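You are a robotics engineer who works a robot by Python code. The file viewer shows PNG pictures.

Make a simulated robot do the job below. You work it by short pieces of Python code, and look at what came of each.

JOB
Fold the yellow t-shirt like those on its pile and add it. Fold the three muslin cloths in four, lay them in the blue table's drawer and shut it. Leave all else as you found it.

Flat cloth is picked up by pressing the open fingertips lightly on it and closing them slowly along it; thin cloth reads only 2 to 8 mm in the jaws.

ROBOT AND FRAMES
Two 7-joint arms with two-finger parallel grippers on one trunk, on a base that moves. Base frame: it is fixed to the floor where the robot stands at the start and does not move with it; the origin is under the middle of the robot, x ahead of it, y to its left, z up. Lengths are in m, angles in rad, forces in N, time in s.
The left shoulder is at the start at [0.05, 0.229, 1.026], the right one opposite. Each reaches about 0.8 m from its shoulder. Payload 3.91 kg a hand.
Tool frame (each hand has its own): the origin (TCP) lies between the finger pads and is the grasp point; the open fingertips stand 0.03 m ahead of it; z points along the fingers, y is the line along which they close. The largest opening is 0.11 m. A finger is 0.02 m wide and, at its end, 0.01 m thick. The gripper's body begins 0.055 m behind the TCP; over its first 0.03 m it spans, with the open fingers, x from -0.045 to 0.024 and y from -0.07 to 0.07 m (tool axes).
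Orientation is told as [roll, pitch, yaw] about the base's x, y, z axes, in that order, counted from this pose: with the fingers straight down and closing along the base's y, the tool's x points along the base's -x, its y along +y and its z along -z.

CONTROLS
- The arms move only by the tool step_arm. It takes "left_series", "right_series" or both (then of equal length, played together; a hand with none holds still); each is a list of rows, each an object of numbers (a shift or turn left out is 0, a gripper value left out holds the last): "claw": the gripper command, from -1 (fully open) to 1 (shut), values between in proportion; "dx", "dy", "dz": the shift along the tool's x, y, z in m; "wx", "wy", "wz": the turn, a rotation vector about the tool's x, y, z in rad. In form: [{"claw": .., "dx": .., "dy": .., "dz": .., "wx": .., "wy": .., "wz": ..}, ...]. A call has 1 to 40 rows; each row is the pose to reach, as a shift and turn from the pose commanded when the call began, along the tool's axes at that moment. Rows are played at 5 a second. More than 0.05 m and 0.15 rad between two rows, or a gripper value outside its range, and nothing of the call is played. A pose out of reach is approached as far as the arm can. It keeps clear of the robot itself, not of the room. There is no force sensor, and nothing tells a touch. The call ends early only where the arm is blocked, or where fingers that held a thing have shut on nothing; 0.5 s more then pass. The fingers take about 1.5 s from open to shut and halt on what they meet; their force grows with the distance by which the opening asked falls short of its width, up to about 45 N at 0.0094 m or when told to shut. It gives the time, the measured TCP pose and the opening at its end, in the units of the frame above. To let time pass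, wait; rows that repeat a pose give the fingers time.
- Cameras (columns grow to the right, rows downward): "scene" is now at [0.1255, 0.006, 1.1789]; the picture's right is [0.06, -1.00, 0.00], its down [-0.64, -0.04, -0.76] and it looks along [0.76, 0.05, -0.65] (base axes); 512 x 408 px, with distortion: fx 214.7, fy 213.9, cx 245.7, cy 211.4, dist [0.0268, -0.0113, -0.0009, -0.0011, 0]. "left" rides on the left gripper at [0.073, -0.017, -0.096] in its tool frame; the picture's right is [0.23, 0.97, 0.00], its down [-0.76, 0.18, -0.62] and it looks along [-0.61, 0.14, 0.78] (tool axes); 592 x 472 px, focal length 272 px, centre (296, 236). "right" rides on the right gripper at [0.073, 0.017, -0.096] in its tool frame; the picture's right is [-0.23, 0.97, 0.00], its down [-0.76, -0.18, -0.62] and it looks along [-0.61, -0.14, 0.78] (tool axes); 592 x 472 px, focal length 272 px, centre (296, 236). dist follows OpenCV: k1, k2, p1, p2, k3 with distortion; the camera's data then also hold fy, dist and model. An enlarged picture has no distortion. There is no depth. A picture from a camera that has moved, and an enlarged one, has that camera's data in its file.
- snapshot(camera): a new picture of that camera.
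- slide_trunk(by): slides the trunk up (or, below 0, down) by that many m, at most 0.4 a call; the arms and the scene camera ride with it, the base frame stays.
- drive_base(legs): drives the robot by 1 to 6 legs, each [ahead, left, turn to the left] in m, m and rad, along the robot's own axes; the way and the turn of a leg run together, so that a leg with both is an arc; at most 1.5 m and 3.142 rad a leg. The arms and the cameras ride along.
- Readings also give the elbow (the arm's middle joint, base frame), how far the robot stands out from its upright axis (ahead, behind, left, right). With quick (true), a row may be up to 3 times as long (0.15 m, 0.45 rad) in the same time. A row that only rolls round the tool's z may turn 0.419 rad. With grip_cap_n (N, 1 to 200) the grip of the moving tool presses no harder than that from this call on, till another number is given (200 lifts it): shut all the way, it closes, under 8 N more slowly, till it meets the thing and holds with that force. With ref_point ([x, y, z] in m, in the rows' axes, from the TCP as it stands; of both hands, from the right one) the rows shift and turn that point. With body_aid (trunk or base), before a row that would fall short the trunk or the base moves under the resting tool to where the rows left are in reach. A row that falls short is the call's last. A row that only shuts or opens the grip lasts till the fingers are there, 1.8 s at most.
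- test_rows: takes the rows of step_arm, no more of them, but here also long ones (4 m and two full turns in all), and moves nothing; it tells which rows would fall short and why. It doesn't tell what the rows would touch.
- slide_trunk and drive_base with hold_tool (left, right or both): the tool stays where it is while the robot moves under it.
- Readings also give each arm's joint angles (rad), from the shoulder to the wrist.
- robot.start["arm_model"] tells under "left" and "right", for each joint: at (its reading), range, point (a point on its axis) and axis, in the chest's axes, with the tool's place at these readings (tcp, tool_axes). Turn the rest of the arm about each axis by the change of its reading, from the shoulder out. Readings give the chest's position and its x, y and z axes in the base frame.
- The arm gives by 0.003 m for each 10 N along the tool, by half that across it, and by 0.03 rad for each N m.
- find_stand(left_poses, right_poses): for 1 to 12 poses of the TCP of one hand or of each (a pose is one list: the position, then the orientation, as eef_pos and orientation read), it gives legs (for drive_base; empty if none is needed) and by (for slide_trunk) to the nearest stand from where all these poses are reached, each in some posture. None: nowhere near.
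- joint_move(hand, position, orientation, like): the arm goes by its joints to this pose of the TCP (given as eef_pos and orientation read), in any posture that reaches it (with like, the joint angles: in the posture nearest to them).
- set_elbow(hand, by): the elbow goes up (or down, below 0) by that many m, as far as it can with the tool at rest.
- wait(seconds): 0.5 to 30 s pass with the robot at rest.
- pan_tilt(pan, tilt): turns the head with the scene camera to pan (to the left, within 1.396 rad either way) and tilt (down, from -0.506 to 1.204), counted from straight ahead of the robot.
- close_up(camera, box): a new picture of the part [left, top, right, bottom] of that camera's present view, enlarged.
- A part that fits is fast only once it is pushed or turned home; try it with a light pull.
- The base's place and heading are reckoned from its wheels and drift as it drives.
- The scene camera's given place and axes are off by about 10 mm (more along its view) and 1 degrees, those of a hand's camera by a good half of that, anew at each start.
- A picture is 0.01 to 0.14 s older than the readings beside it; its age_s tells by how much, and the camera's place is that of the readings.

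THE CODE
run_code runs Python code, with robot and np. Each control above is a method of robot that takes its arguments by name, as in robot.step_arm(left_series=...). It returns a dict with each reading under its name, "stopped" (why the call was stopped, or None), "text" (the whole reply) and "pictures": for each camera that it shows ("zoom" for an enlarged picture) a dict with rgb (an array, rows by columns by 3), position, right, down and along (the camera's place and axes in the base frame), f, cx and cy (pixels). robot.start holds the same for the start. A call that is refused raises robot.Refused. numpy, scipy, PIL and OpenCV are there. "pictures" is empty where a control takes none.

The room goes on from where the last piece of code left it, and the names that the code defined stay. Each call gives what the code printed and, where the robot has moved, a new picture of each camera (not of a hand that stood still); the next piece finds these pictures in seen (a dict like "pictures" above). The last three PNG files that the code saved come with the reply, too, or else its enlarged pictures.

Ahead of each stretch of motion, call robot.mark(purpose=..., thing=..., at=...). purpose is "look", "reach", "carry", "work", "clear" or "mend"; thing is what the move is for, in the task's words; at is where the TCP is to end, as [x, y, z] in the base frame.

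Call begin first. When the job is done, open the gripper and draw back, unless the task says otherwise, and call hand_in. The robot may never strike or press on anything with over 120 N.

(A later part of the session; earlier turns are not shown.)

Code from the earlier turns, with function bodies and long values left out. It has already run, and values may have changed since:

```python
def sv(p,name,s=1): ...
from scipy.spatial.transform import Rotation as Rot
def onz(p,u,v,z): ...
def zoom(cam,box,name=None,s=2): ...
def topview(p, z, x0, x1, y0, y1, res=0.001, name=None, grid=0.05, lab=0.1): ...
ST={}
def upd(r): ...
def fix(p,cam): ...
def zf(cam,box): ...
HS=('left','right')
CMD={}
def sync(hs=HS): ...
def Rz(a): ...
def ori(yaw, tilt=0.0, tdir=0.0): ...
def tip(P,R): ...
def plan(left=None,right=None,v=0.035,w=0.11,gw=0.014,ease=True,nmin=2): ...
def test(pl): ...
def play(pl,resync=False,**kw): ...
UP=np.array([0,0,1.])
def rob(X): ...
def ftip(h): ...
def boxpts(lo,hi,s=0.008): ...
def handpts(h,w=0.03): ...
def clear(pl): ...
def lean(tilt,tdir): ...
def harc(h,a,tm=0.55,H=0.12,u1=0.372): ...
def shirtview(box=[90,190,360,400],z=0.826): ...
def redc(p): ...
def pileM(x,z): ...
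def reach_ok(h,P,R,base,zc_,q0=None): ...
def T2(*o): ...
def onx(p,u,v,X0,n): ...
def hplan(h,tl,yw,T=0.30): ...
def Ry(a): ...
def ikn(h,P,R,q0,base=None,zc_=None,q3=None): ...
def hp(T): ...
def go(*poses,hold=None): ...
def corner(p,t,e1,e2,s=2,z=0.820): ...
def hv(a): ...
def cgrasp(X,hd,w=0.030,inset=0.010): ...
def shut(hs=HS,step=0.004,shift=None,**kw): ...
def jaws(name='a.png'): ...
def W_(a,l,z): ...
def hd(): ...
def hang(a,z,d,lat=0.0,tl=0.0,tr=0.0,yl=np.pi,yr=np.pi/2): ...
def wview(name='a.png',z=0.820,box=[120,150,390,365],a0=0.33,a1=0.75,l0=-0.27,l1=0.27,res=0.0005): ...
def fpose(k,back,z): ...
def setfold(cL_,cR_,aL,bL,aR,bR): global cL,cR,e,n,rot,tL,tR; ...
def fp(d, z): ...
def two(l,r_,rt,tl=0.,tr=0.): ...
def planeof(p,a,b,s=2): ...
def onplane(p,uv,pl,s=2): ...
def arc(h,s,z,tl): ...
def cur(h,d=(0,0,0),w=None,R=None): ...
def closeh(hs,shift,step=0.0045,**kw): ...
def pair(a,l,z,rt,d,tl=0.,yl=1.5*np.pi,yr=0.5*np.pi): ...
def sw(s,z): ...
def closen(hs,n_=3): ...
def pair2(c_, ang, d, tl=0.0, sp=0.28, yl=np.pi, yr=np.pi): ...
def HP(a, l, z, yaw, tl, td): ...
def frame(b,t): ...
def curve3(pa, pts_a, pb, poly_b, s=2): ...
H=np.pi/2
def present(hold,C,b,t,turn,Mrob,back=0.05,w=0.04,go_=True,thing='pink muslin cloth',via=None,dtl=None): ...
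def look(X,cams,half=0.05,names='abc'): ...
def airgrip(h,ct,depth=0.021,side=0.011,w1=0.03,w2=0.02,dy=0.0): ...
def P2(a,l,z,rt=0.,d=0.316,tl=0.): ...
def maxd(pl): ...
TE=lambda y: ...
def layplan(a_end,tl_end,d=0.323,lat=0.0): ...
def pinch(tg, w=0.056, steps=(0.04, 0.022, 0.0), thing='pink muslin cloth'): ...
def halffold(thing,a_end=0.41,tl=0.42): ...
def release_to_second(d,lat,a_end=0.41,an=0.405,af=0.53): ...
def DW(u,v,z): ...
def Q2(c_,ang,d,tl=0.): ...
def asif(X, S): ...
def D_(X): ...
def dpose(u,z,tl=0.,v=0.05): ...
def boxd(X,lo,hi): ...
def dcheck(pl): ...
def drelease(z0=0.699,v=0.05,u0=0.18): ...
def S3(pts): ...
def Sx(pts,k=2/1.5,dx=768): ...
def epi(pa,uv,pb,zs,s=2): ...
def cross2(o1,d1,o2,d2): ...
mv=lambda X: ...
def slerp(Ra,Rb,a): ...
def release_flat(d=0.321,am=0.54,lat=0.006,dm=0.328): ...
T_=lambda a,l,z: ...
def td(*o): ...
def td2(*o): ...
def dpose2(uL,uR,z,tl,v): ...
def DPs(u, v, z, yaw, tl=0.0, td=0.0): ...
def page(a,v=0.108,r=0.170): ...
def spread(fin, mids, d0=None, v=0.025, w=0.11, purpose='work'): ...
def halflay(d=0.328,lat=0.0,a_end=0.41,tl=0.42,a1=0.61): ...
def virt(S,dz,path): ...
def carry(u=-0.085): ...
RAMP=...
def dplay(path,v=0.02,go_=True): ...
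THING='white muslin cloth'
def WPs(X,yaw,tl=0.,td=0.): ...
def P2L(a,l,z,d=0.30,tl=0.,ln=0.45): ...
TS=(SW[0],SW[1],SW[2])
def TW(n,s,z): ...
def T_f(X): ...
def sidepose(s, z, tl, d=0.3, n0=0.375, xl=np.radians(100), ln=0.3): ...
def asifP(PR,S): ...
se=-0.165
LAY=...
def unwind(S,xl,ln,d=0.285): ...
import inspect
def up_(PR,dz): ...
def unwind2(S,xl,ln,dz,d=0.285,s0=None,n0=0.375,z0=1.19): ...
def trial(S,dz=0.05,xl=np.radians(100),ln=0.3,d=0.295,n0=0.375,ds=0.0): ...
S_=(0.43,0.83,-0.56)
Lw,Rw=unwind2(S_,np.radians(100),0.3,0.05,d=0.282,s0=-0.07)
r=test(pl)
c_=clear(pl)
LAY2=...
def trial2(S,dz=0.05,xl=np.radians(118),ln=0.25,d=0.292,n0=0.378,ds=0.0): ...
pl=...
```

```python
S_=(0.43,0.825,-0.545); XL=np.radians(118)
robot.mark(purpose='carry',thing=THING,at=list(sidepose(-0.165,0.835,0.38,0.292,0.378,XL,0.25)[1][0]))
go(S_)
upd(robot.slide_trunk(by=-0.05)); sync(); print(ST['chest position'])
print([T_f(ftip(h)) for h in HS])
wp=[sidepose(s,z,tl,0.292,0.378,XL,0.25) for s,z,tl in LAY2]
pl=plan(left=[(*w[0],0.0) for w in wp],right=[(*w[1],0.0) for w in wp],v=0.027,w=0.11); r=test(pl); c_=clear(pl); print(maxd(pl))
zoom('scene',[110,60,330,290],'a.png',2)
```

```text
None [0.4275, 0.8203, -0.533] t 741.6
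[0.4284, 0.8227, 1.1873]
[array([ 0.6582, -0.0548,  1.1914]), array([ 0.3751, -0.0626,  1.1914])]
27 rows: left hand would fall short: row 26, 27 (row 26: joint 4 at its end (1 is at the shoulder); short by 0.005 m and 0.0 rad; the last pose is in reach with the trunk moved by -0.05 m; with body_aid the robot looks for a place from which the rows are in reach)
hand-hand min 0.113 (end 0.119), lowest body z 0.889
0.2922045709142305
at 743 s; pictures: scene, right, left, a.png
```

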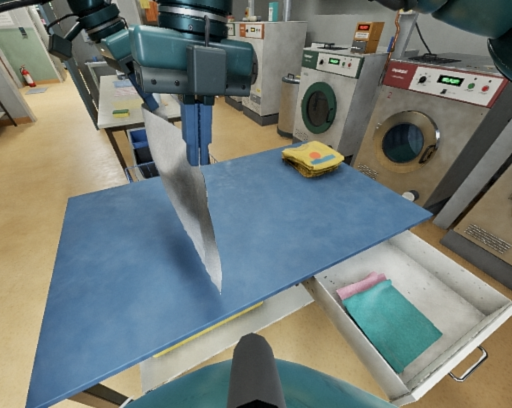

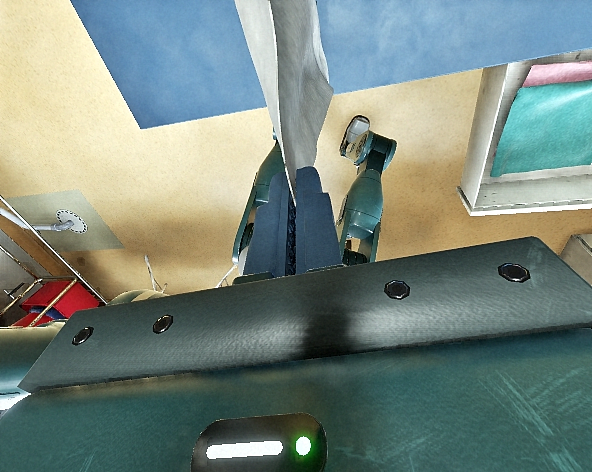

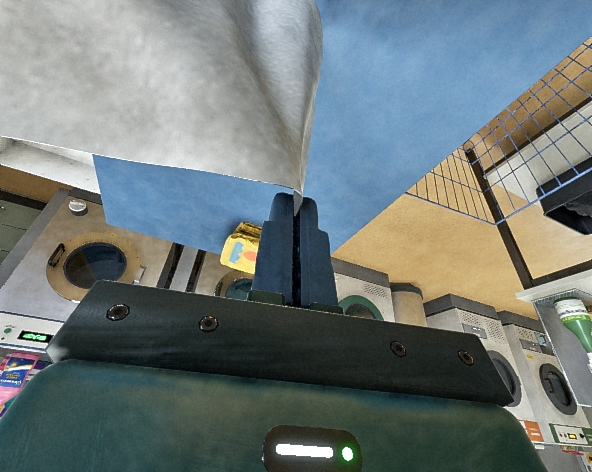

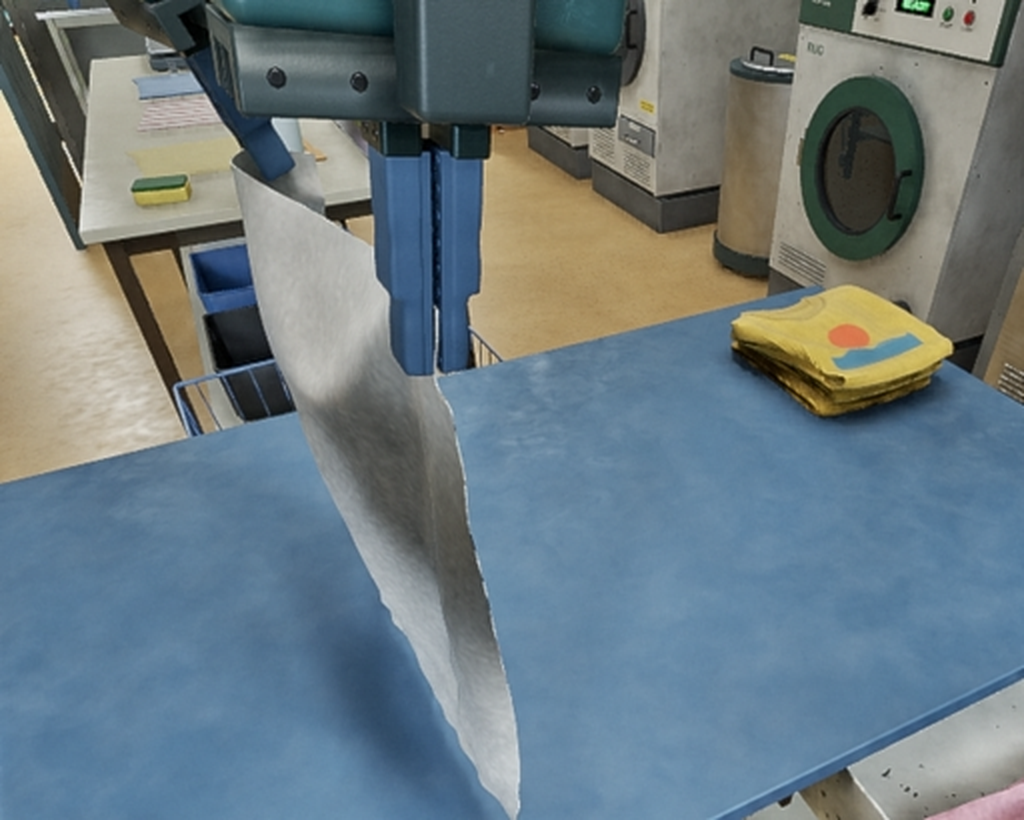

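```python
p=fix(robot.snapshot(camera='scene')['pictures']['scene'],'scene')
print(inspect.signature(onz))
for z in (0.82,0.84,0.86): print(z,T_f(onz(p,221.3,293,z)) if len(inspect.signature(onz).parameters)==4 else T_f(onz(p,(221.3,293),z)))
def lay3(ds,ln,n0=0.378,d=0.292):
    wp=[sidepose(s+ds*(i>=3)+ds*0.5*(i<3),z,tl,d,n0,XL,ln) for i,(s,z,tl) in enumerate(LAY2)]
    pl=plan(left=[(*w[0],0.0) for w in wp],right=[(*w[1],0.0) for w in wp],v=0.027,w=0.11); r=test(pl); c_=clear(pl); return pl,r
for ds,ln in [(0.0,0.36),(0.015,0.3),(0.015,0.36)]:
    print(ds,ln); lay3(ds,ln)
```

```text
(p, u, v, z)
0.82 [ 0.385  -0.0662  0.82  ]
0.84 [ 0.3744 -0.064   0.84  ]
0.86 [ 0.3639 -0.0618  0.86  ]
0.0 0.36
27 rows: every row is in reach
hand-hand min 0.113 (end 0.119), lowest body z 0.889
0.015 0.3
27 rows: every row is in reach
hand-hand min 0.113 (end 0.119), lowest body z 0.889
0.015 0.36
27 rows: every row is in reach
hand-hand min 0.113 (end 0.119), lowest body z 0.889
at 745 s; pictures: scene
```

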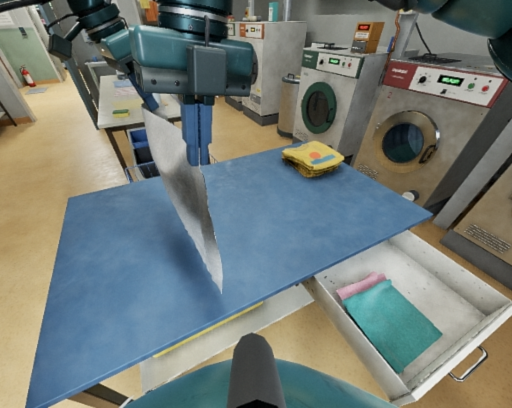

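```python
pl,r=lay3(0.008,0.33)
if 'every row' in r['text']:
    robot.mark(purpose='work',thing=THING,at=list(pl['right'][-1][0])); play(pl)
    zoom('scene',[90,150,350,358],'a.png',2)
```

```text
27 rows: every row is in reach
hand-hand min 0.113 (end 0.119), lowest body z 0.889
left pos [1.0704 0.5741 0.8628] err [ 0.0006  0.0004 -0.0006] rot [-0.003   0.0018  0.0011] w 0.0018 q [1.452, 0.073, -2.129, 0.482, -0.991, 0.895, 2.81] elb [0.8551, 0.841, 1.1399]
right pos [0.7813 0.5787 0.8622] err [-0.0005 -0.0006 -0.0007] rot [-0.003   0.0003  0.0024] w 0.0018 q [1.45, 0.442, -1.881, 1.592, -1.361, 0.981, 0.583] elb [0.5411, 0.355, 1.146]
t 750.5 chest [0.4286, 0.8225, 1.1869]
at 751 s; pictures: scene, right, left, a.png
```

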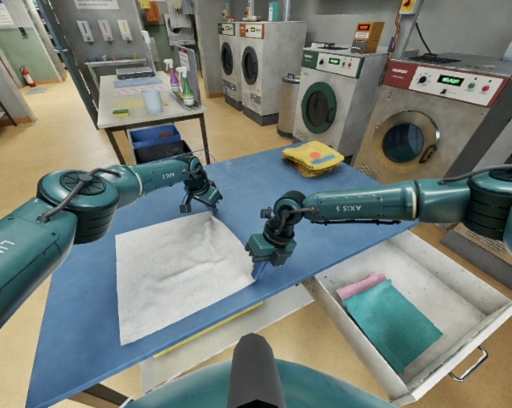

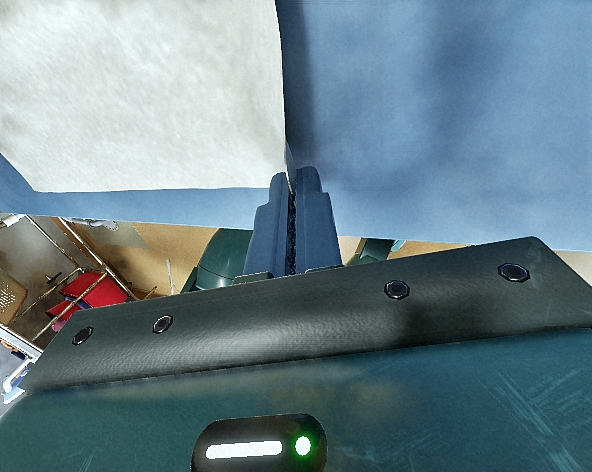

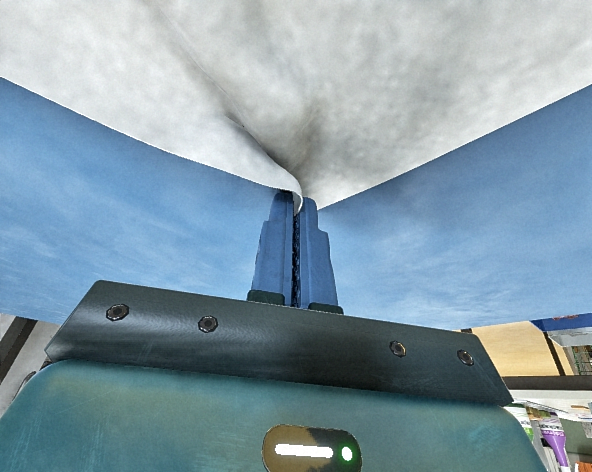

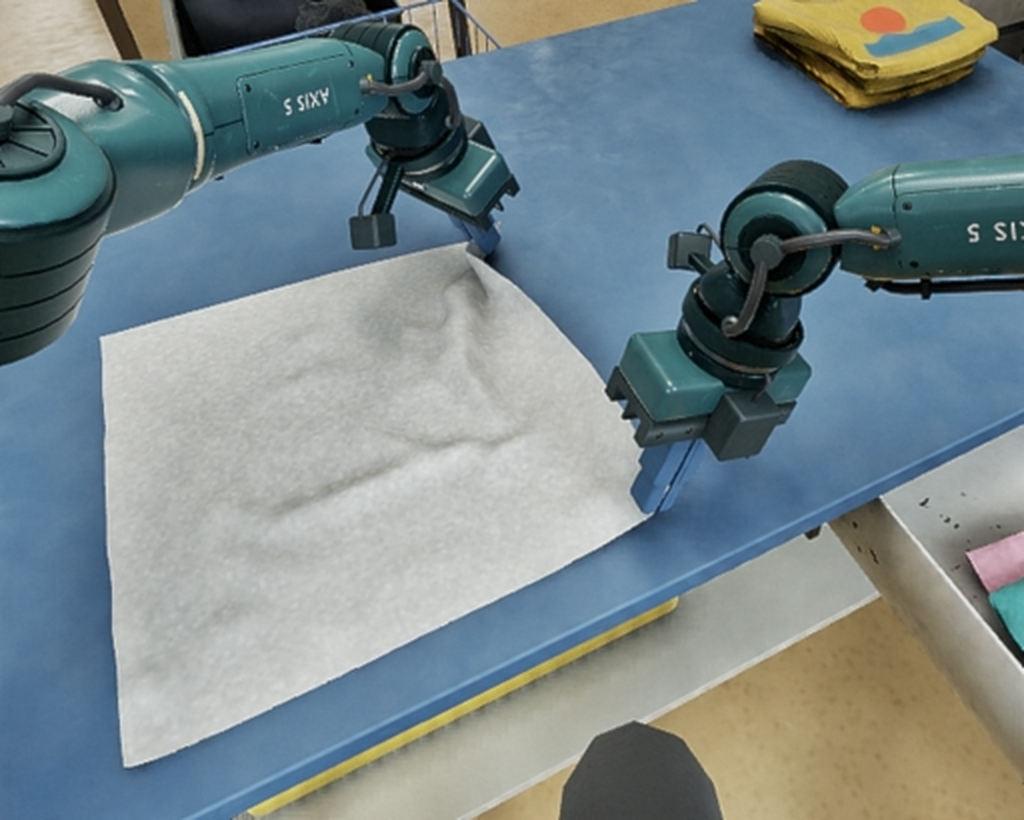

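```python
def tview(name='a.png',z=0.820,box=[90,170,310,360],a0=0.32,a1=0.76,l0=-0.25,l1=0.27,res=0.0005):
    Z=zf('scene',box); sv(Z,'b.png',2)
    q=dict(Z); q['position']=T_f(Z['position'])
    for k in('right','down','along'): q[k]=Rz(-TS[2])@Z[k]
    topview(q,z,a0,a1,l0,l1,res,name,grid=0.025,lab=0.05); return Z
Z=tview(); print([T_f(ftip(h)) for h in HS], ST['robot x, y, heading'])
zoom('scene',[190,190,240,230],'c.png',2)
```

```text
[array([ 0.67 , -0.157,  0.835]), array([ 0.378, -0.157,  0.835])] [0.4274, 0.8204, -0.533]
at 751 s; pictures: b.png, a.png, c.png
```

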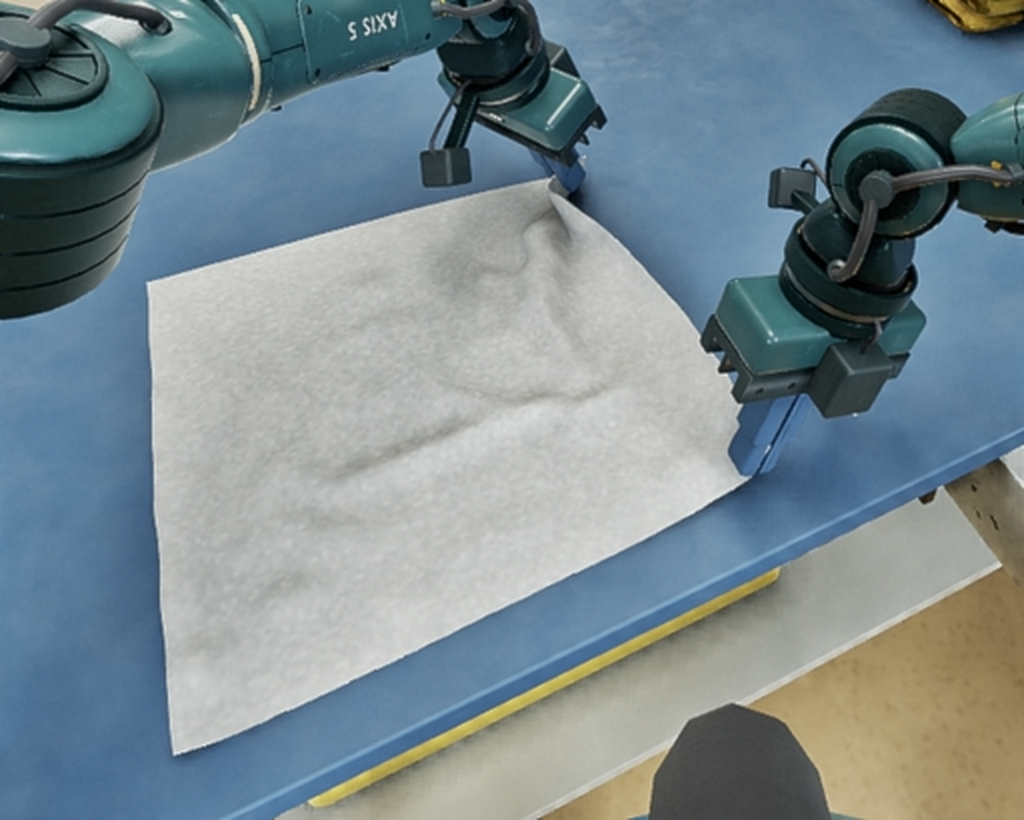

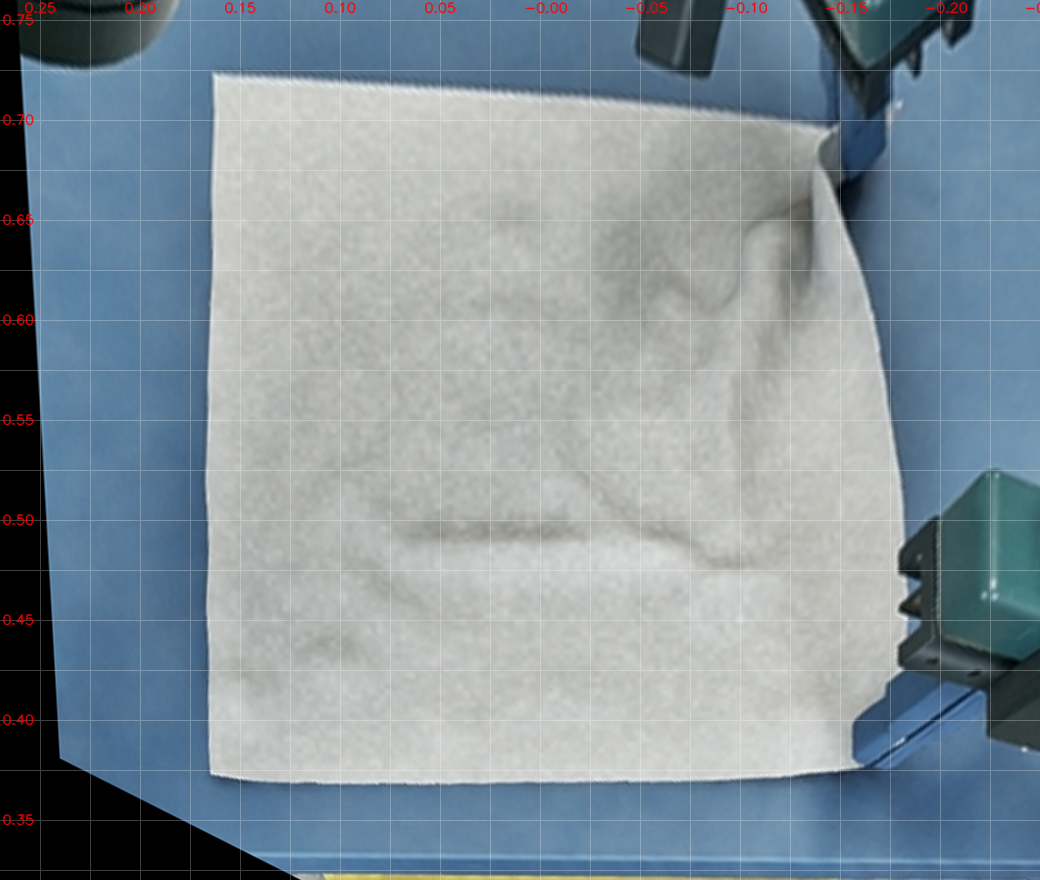

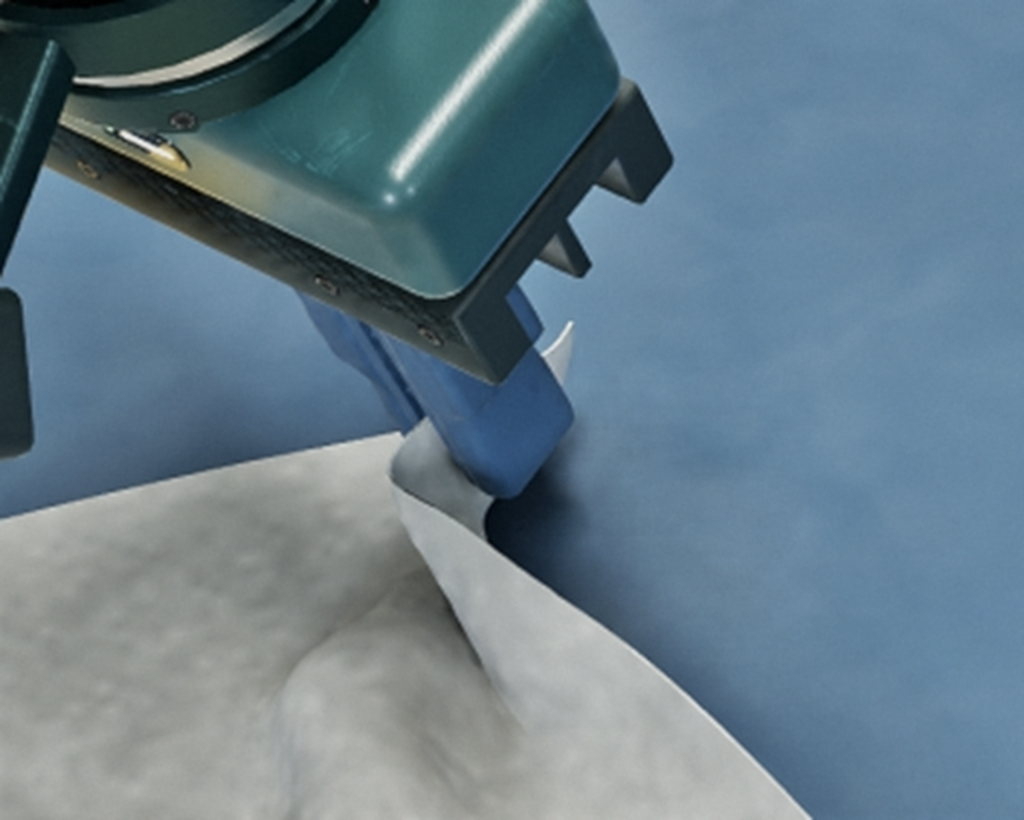

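```python
def LP(n,s,z,cam,l1=0.,l2=0.):
    c=TS[2]+np.radians(cam); R=lean(l2,TS[2]+np.radians(15))@ori(c+np.pi,l1,c+np.pi); return tip(TW(n,s,z),R),R
def RP(n,s,z,yaw=-180,tl=0.):
    R=ori(TS[2]+np.radians(yaw),tl,TS[2]+H); return tip(TW(n,s,z),R),R
fin=P2(0.545,-0.01,0.895,0,0.328,0)
print([T_f(p+0.03*R[:,2]) for p,R in fin], np.degrees(hd()-TS[2]))
Lw=[(*LP(0.684,-0.161,0.834,118,0.36,0.25),0.0),(*LP(0.689,-0.168,0.834,118,0.38,0.3),0.022),(*LP(0.692,-0.197,0.842,112,0.40,0.3),0.03),(*LP(0.68,-0.205,0.885,85,0.25,0.25),0.04),
    (*LP(0.65,-0.17,0.905,20,0.1,0.15),0.046),(*LP(0.60,-0.11,0.905,-50,0.0,0.05),0.052),(*fin[0],0.056)]
Rw=[(*RP(0.376,-0.160,0.833,-180,0.38),0.0),(*RP(0.376,-0.172,0.831,-180,0.33),0.026),(*RP(0.376,-0.183,0.836,-180,0.25),0.04),(*RP(0.378,-0.178,0.875,-178,0.15),0.048),
    (*RP(0.385,-0.23,0.895,-160,0.06),0.052),(*RP(0.40,-0.30,0.90,-138,0.0),0.054),(*fin[1],0.056)]
pl=plan(left=Lw,right=Rw,v=0.028,w=0.14,gw=0.009); r=test(pl); c_=clear(pl); print(maxd({h:pl[h][:4] for h in pl}))
```

```text
[array([ 0.562 , -0.0547,  0.895 ]), array([ 0.4208, -0.3508,  0.895 ])] -25.496621883321637
37 rows: left hand would fall short: row 4, 5, 6, 9, 10, 11, 12, 13, 14, 15, 16, 17, 18, 19, 20, 21, 22, 30, 31, 32, 33, 34, 35, 36, 37 (row 4: joint 3, 7 at its end (1 is at the shoulder); short by 0.002 m and 0.052 rad; another posture of the arm reaches the last pose; with body_aid the robot looks for a place from which the rows are in reach)
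hand-hand min 0.078 (end 0.124), lowest body z 0.878
0.31061821022626196
at 751 s; pictures: scene
```

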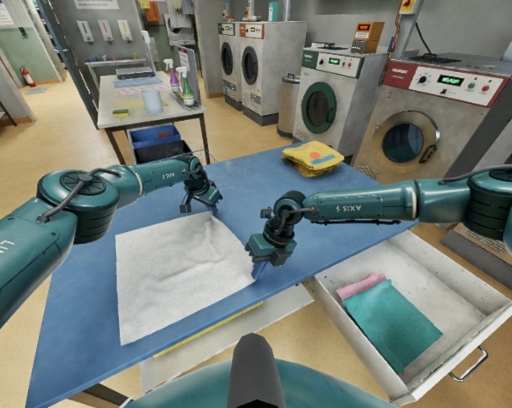

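```python
print([j['range'] for j in robot.start['arm_model']['left']['joints']] if 'joints' in robot.start['arm_model']['left'] else robot.start['arm_model']['left'])
def relL(c0,l1,l2,s2):
    return [(*LP(0.683,-0.160,0.834,c0,l1,l2*0.8),0.0),(*LP(0.688,-0.167,0.834,c0-4,l1,l2),0.022),(*LP(0.69,s2,0.843,c0-10,l1+0.04,l2),0.03),(*LP(0.675,s2,0.885,70,l1*0.7,l2*0.8),0.04),
    (*LP(0.635,-0.15,0.905,15,0.1,0.15),0.046),(*LP(0.595,-0.10,0.905,-50,0.0,0.05),0.052),(*fin[0],0.056)]
for c0,l1,l2,s2 in [(105,0.4,0.2,-0.19),(100,0.45,0.25,-0.195),(108,0.45,0.1,-0.19),(95,0.4,0.3,-0.195)]:
    print(c0,l1,l2,s2); pl=plan(left=relL(c0,l1,l2,s2),right=Rw,v=0.028,w=0.14,gw=0.009); r=test(pl); c_=clear(pl)
```

```text
{'at': [1.68512, 0.98035, -1.53676, 1.62909, -1.49435, 1.69978, -2.48814], 'range': [[-1.15192, 2.96706], [-0.40143, 2.56563], [-2.56563, 2.56563], [0.03491, 2.51327], [-2.86234, 2.86234], [-2.00713, 2.00713], [-3.00197, 3.00197]], 'point': [[0.05, 0.1646, 0.0], [0.05, 0.229, 0.0], [0.1014, 0.3063, 0.0059], [0.2379, 0.4754, 0.0223], [0.3255, 0.4333, 0.0356], [0.4861, 0.3102, 0.0611], [0.4857, 0.3101, 0.0061]], 'axis': [[0.0, -1.0, 0.0], [-0.1141, 0.0, 0.9935], [-0.5531, -0.8307, -0.0635], [0.1421, -0.019, -0.9897], [-0.7873, 0.6039, -0.1246], [0.6091, 0.7931, -0.0049], [0.0062, 0.0015, 1.0]], 'slides': [False, False, False, False, False, False, False], 'tcp': [0.4849, 0.3099, -0.1289], 'tool_axes': [[-1.0, 0.0016, 0.0062], [0.0016, 1.0, -0.0015], [-0.0062, -0.0015, -1.0]]}
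105 0.4 0.2 -0.19
35 rows: left hand would fall short: row 8, 9, 10, 11, 12, 13, 14, 15, 16, 17, 18, 28, 29, 30, 31, 32, 33, 34, 35 (row 8: joint 4 at its end (1 is at the shoulder); short by 0.012 m and 0.105 rad; another posture of the arm reaches the last pose; with body_aid the robot looks for a place from which the rows are in reach)
hand-hand min 0.076 (end 0.124), lowest body z 0.887
100 0.45 0.25 -0.195
35 rows: left hand would fall short: row 9, 10, 11, 12, 13, 14, 15, 16, 17, 18, 28, 29, 30, 31, 32, 33, 34, 35 (row 9: the arm is stretched; short by 0.015 m and 0.122 rad; another posture of the arm reaches the last pose; with body_aid the robot looks for a place from which the rows are in reach)
hand-hand min 0.076 (end 0.124), lowest body z 0.884
108 0.45 0.1 -0.19
35 rows: left hand would fall short: row 7, 8, 9, 10, 11, 12, 13, 14, 15, 16, 17, 18, 19, 28, 29, 30, 31, 32, 33, 34, 35 (row 7: joint 4 at its end (1 is at the shoulder); short by 0.013 m and 0.052 rad; another posture of the arm reaches the last pose; with body_aid the robot looks for a place from which the rows are in reach)
hand-hand min 0.076 (end 0.124), lowest body z 0.887
95 0.4 0.3 -0.195
35 rows: left hand would fall short: row 9, 10, 11, 12, 13, 14, 15, 16, 17, 28, 29, 30, 31, 32, 33, 34, 35 (row 9: joint 4 at its end (1 is at the shoulder); short by 0.013 m and 0.07 rad; another posture of the arm reaches the last pose; with body_aid the robot looks for a place from which the rows are in reach)
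hand-hand min 0.077 (end 0.124), lowest body z 0.884
at 751 s; pictures: scene
```

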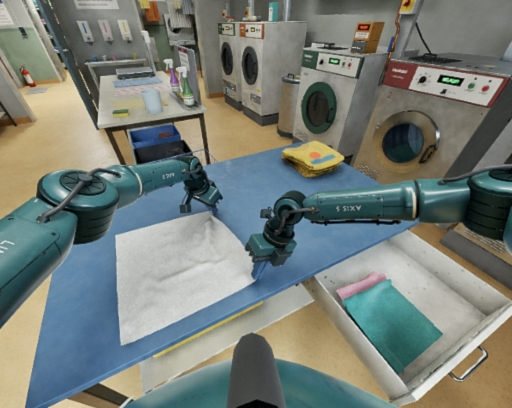

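```python
def relL(c0,l1,l2,s2,n1=0.683):
    return [(*LP(n1,-0.160,0.835,c0,l1*0.85,l2*0.8),0.0),(*LP(n1+0.004,-0.167,0.836,c0-2,l1,l2),0.022),(*LP(n1+0.005,s2,0.846,c0-4,l1+0.08,l2),0.03),(*LP(0.665,s2+0.01,0.885,c0-15,l1*0.85,l2),0.04),
    (*LP(0.61,-0.13,0.905,25,0.1,0.15),0.046),(*LP(0.58,-0.09,0.905,-45,0.0,0.05),0.052),(*fin[0],0.056)]
for c0,l1,l2,s2 in [(112,0.55,0.25,-0.19),(115,0.6,0.15,-0.19),(105,0.55,0.35,-0.19)]:
    print(c0,l1,l2,s2); pl=plan(left=relL(c0,l1,l2,s2),right=Rw,v=0.028,w=0.14,gw=0.009); r=test(pl); c_=clear(pl)
```

```text
112 0.55 0.25 -0.19
37 rows: left hand would fall short: row 30, 31, 32, 33, 34, 35, 36, 37 (row 30: joint 5, 7 at its end (1 is at the shoulder); short by 0.003 m and 2.862 rad; another posture of the arm reaches the last pose; with body_aid the robot looks for a place from which the rows are in reach)
hand-hand min 0.069 (end 0.124), lowest body z 0.866
115 0.6 0.15 -0.19
37 rows: left hand would fall short: row 30, 31, 32, 33, 34, 35, 36, 37 (row 30: joint 5, 7 at its end (1 is at the shoulder); short by 0.003 m and 2.88 rad; another posture of the arm reaches the last pose; with body_aid the robot looks for a place from which the rows are in reach)
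hand-hand min 0.069 (end 0.124), lowest body z 0.862
105 0.55 0.35 -0.19
37 rows: left hand would fall short: row 30, 31, 32, 33, 34, 35, 36, 37 (row 30: joint 5, 7 at its end (1 is at the shoulder); short by 0.003 m and 2.862 rad; another posture of the arm reaches the last pose; with body_aid the robot looks for a place from which the rows are in reach)
hand-hand min 0.070 (end 0.124), lowest body z 0.866
at 751 s; pictures: scene
```

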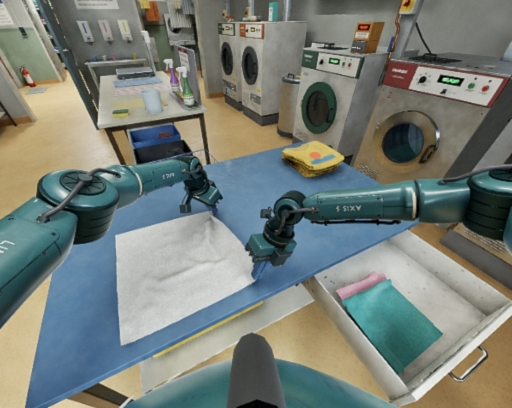

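```python
Lw=relL(112,0.55,0.25,-0.19)
pl=plan(left=Lw[:5],right=Rw[:5],v=0.028,w=0.14,gw=0.009); r=test(pl); c_=clear(pl)
if 'every row' in r['text']:
    robot.mark(purpose='clear',thing=THING,at=list(Lw[4][0])); play(pl)
    Z=tview()
```

```text
19 rows: every row is in reach
hand-hand min 0.068 (end 0.097), lowest body z 0.866
left pos [1.0154 0.5977 0.9345] err [ 0.0008  0.0006 -0.0005] rot [ 0.0032 -0.0002 -0.0019] w 0.0457 q [1.656, 0.12, -2.093, 0.801, -1.187, 1.248, 1.489] elb [0.8649, 0.8529, 1.2029]
right pos [0.7835 0.5143 0.9246] err [ 0.0004 -0.001  -0.0003] rot [ 0.0031  0.0024 -0.0028] w 0.051 q [1.658, 0.454, -1.918, 1.641, -1.459, 1.22, 0.351] elb [0.54, 0.3511, 1.2051]
t 754.9 chest [0.4286, 0.8225, 1.1868]
at 755 s; pictures: scene, right, left, b.png, a.png
```

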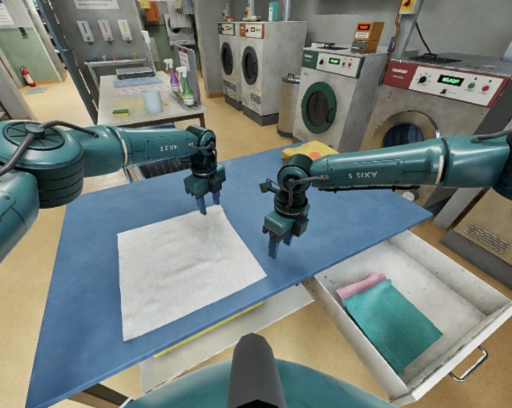

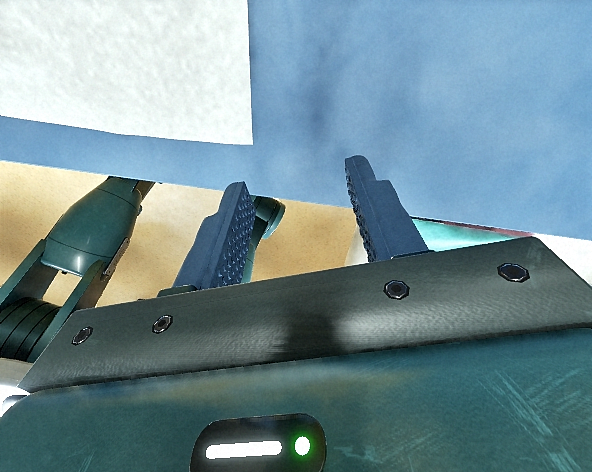

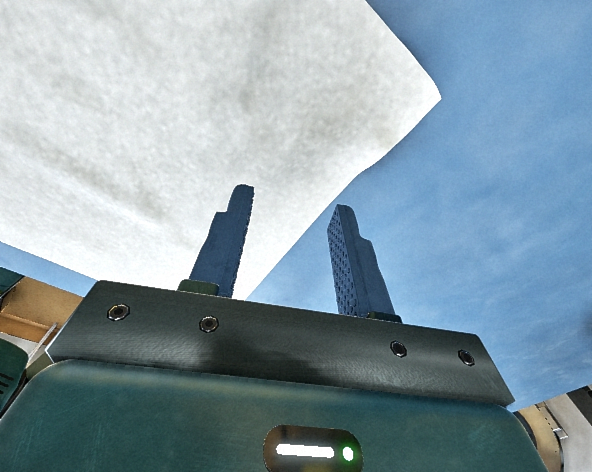

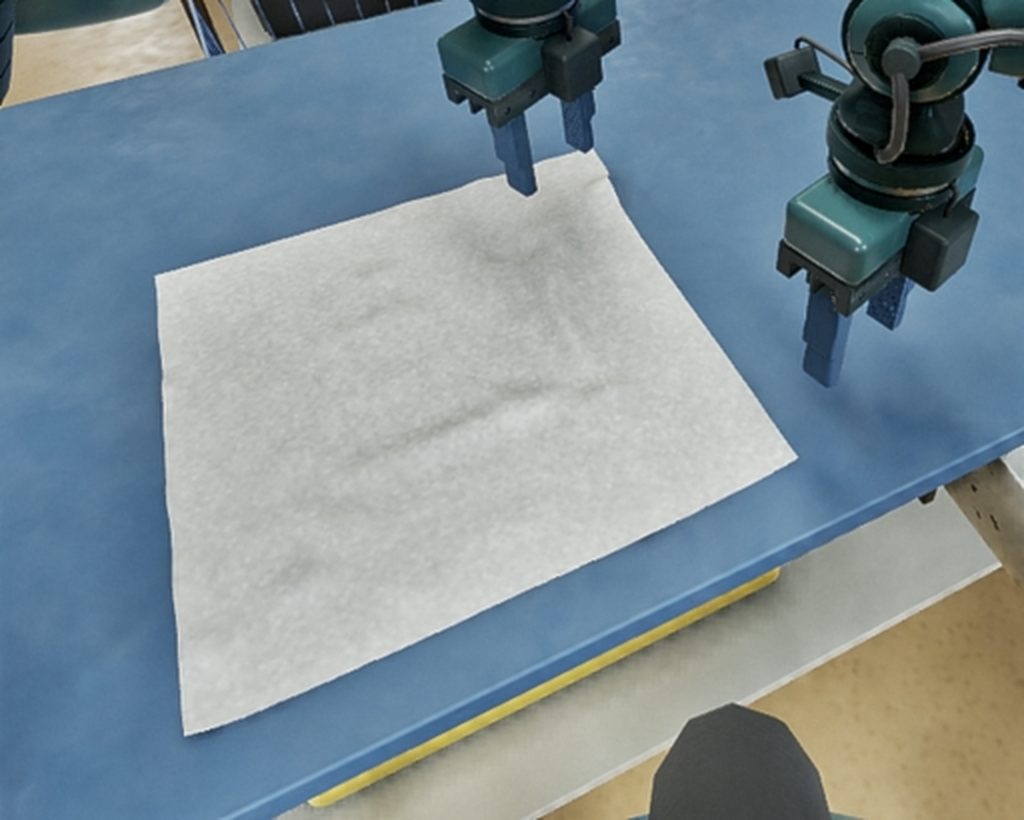

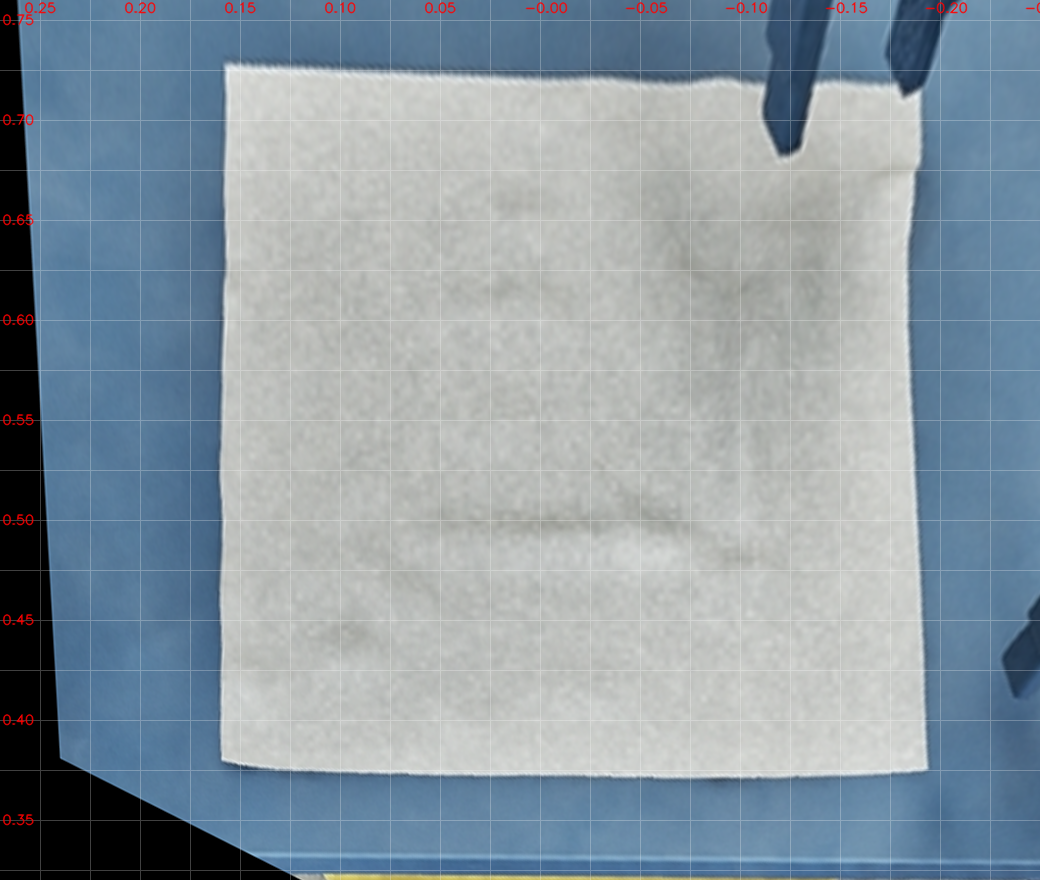

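```python
fin=P2(0.547,-0.005,0.885,0,0.326,0)
Lw=[(*LP(0.585,-0.095,0.90,-40,0.0,0.05),0.052),(*fin[0],0.056)]
Rw2=[(*RP(0.40,-0.30,0.895,-138,0.0),0.054),(*fin[1],0.056)]
pl=plan(left=Lw,right=Rw2,v=0.035,w=0.14,gw=0.009); r=test(pl); c_=clear(pl)
if 'every row' in r['text'] and c_>0.03:
    robot.mark(purpose='reach',thing=THING,at=list(TW(0.549,0.146,0.848))); play(pl)
    go((0.419,0.768,-0.088))
    Z=wview(box=[120,160,380,368],a0=0.33,a1=0.76)
print(RAMP)
```

```text
20 rows: every row is in reach
hand-hand min 0.073 (end 0.122), lowest body z 0.970
left pos [0.9787 0.6784 0.9135] err [-0.0001 -0.     -0.0015] rot [-0.001  -0.0017 -0.0008] w 0.0548 q [1.656, 0.45, -2.005, 1.309, -1.386, 1.21, -0.759] elb [0.8961, 0.9489, 1.2049]
right pos [0.8129 0.3974 0.9138] err [-0.0003 -0.0003 -0.0012] rot [-0.002  -0.0034 -0.0012] w 0.054 q [1.604, 0.494, -1.913, 1.312, -1.459, 1.262, -0.777] elb [0.5301, 0.3442, 1.192]
t 759.3 chest [0.4287, 0.8222, 1.189]
None [0.4234, 0.7697, -0.065] t 761.2
[(-0.08, 0.895, -0.05), (-0.03, 0.893, -0.15), (0.025, 0.878, -0.27), (0.062, 0.845, -0.33), (0.088, 0.8, -0.34), (0.118, 0.762, -0.3), (0.155, 0.732, -0.18), (0.183, 0.714, -0.1)]
at 761 s; pictures: scene, right, left, b.png, a.png
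```

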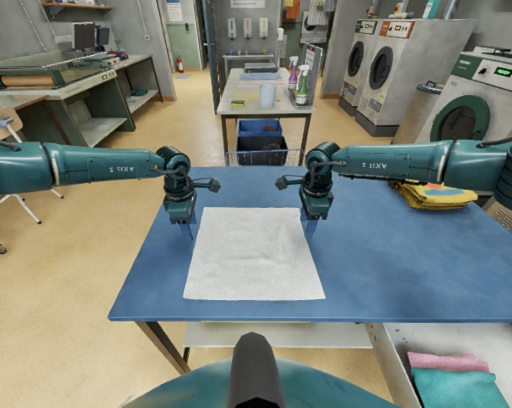

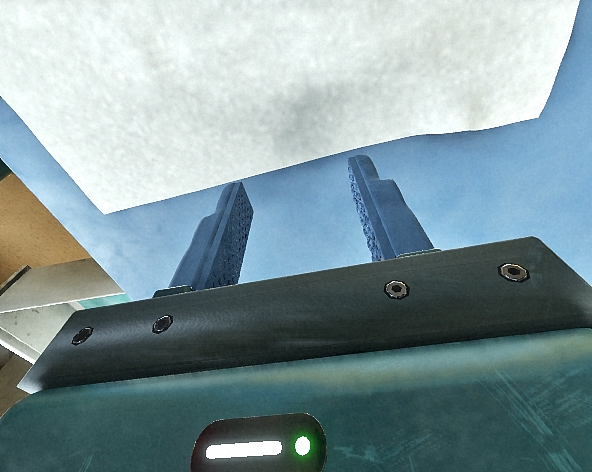

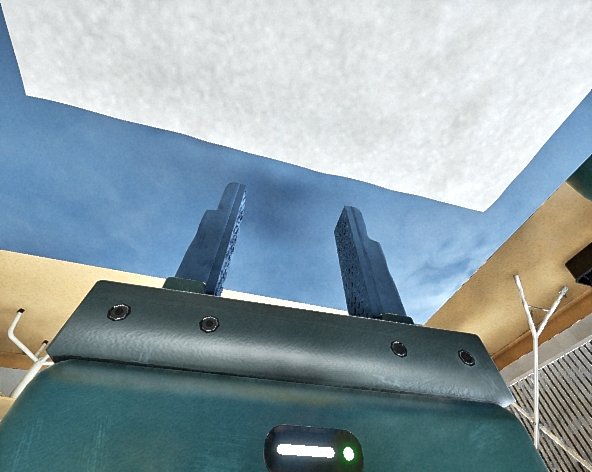

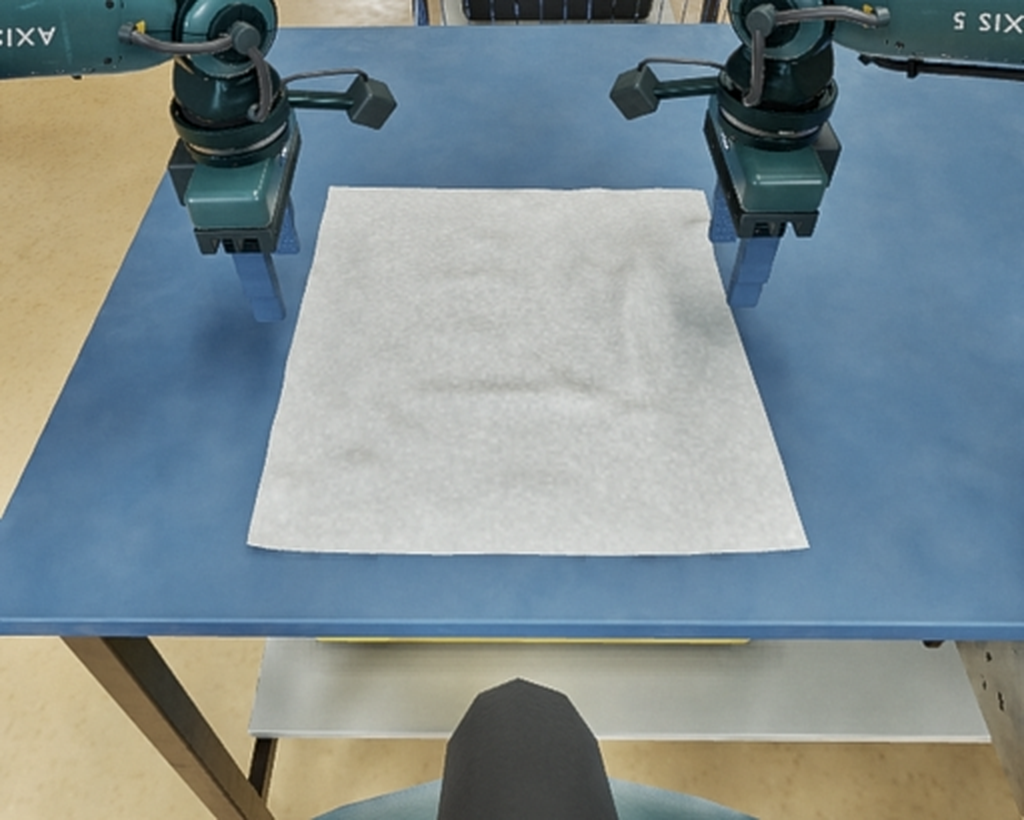

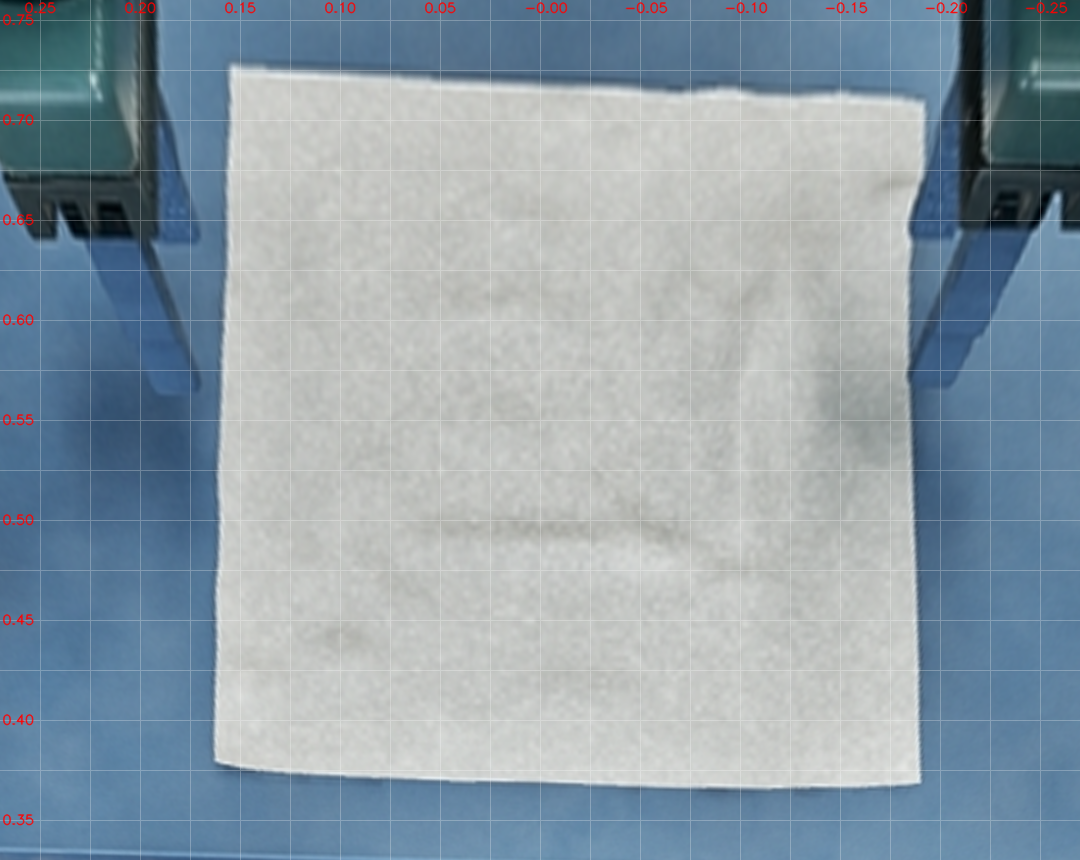

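```python
pl_=fix(robot.snapshot(camera='left')['pictures']['left'],'left'); pr_=fix(robot.snapshot(camera='right')['pictures']['right'],'right')
a=[rob(onz(pl_,u,v,0.820)) for u,v in [(26,95.5),(484,211.5),(270,153)]]; b=[rob(onz(pr_,u,v,0.820)) for u,v in [(104,213.5),(538.5,118.5),(320,162)]]
print(a,(a[0]+a[1])/2); print(b,(b[0]+b[1])/2)
```

```text
[array([0.725 , 0.1554, 0.82  ]), array([0.376 , 0.1626, 0.82  ]), array([0.5633, 0.1555, 0.82  ])] [0.5505 0.159  0.82  ]
[array([ 0.3713, -0.1876,  0.82  ]), array([ 0.7065, -0.1897,  0.82  ]), array([ 0.5577, -0.1855,  0.82  ])] [ 0.5389 -0.1887  0.82  ]
at 761 s; pictures: none, as the robot has not moved
```

```python
rt=-0.025
pinch({'left':(W_(0.552,0.146,0.8183),ori(hd()+H+rt)),'right':(W_(0.541,-0.173,0.8175),ori(hd()-H+rt))},thing=THING)
```

```text
7 rows: every row is in reach
hand-hand min 0.115 (end 0.115), lowest body z 0.903
left pos [0.9834 0.8797 0.8499] err [-0.0003  0.0002  0.0016] rot [0.     0.     0.0032] w 0.0548 q [1.518, 0.363, -2.016, 1.157, -1.421, 1.129, -0.819] elb [0.787, 1.0691, 1.1651]
right pos [0.9521 0.5622 0.8482] err [0.0001 0.0003 0.0007] rot [-0.0002 -0.002  -0.0002] w 0.054 q [1.482, 0.466, -1.939, 1.241, -1.513, 1.157, -0.771] elb [0.7301, 0.398, 1.157]
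t 763.1 chest [0.4206, 0.7713, 1.1891]
left pos [0.9835 0.8794 0.8498] err [-0.0002 -0.0001  0.0015] rot [-0.0062 -0.0014 -0.0038] w 0.0022 q [1.518, 0.365, -2.012, 1.159, -1.421, 1.126, -0.827] elb [0.787, 1.0702, 1.1651]
right pos [0.9518 0.5619 0.8481] err [-0.0002 -0.      0.0006] rot [-0.0003 -0.003   0.0008] w 0.0022 q [1.484, 0.468, -1.939, 1.243, -1.515, 1.157, -0.77] elb [0.7299, 0.397, 1.1568]
t 769.8 chest [0.4206, 0.7712, 1.189]
at 770 s; pictures: scene, right, left, a.png
```

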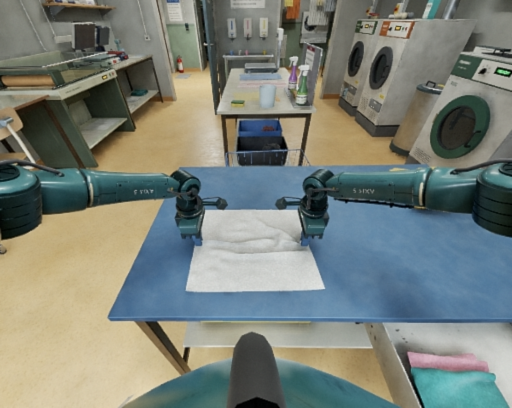

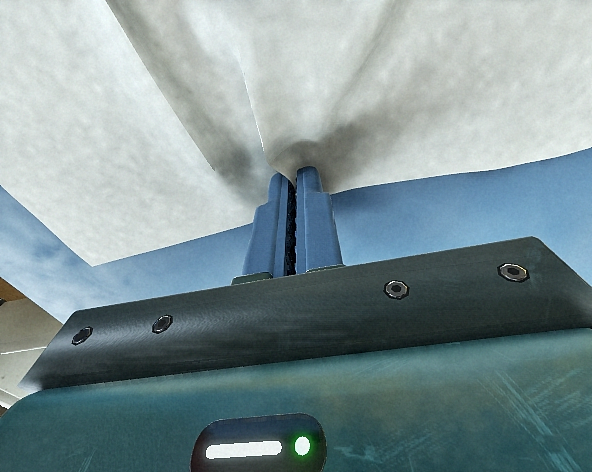

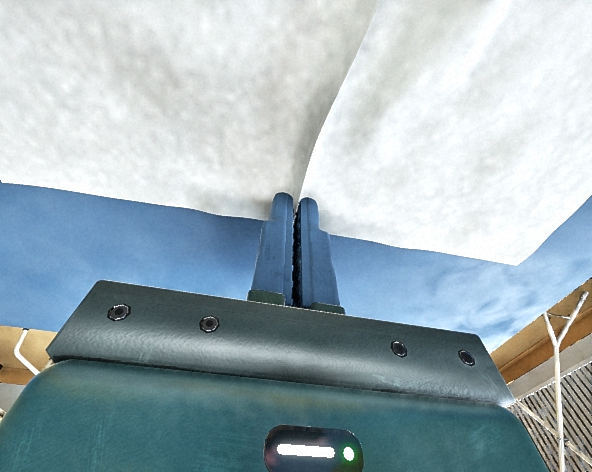

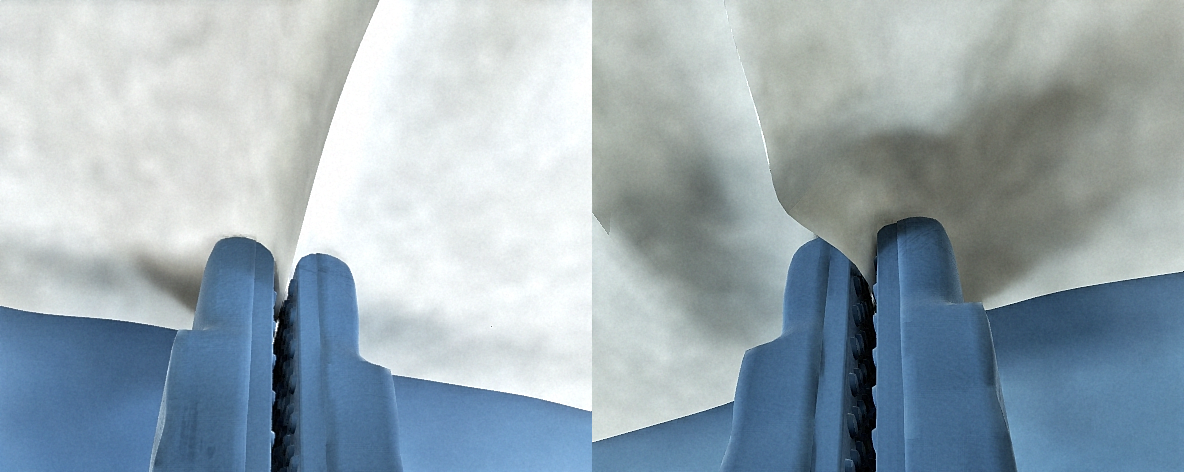

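```python
res=halffold(THING); print(res)
if res: d_,l_=res
zoom('scene',[150,190,355,345],'a.png',2)
```

```text
10 rows: every row is in reach
left pos [1.0221 0.8781 1.0426] err [0.0004 0.0004 0.0006] rot [-0.0038  0.0033 -0.0022] w 0.0022 q [1.815, 0.361, -1.892, 1.094, -1.286, 1.436, -0.895] elb [0.781, 1.069, 1.2552]
right pos [0.9977 0.559  1.0422] err [-0.0002  0.0006  0.0002] rot [-0.0003 -0.004  -0.0006] w 0.0022 q [1.782, 0.443, -1.817, 1.147, -1.367, 1.47, -0.888] elb [0.7299, 0.405, 1.2448]
t 772.4 chest [0.4211, 0.7713, 1.1893]
14 rows: every row is in reach
left pos [0.8294 0.8897 0.8609] err [-0.0003 -0.0003  0.0005] rot [-0.0001 -0.001  -0.0008] w 0.0022 q [1.63, 0.637, -2.224, 2.155, -2.377, 1.098, 0.258] elb [0.756, 1.15, 1.193]
right pos [0.809  0.5704 0.8604] err [-0.0002 -0.0001  0.    ] rot [ 0.0027 -0.0042 -0.0002] w 0.0022 q [1.527, 0.801, -2.115, 2.176, -2.421, 1.124, 0.103] elb [0.668, 0.3141, 1.1689]
t 776.0 chest [0.421, 0.7713, 1.1894]
(np.float64(0.320189598828032), np.float64(-0.013946697889021628))
at 776 s; pictures: scene, right, left, a.png
```

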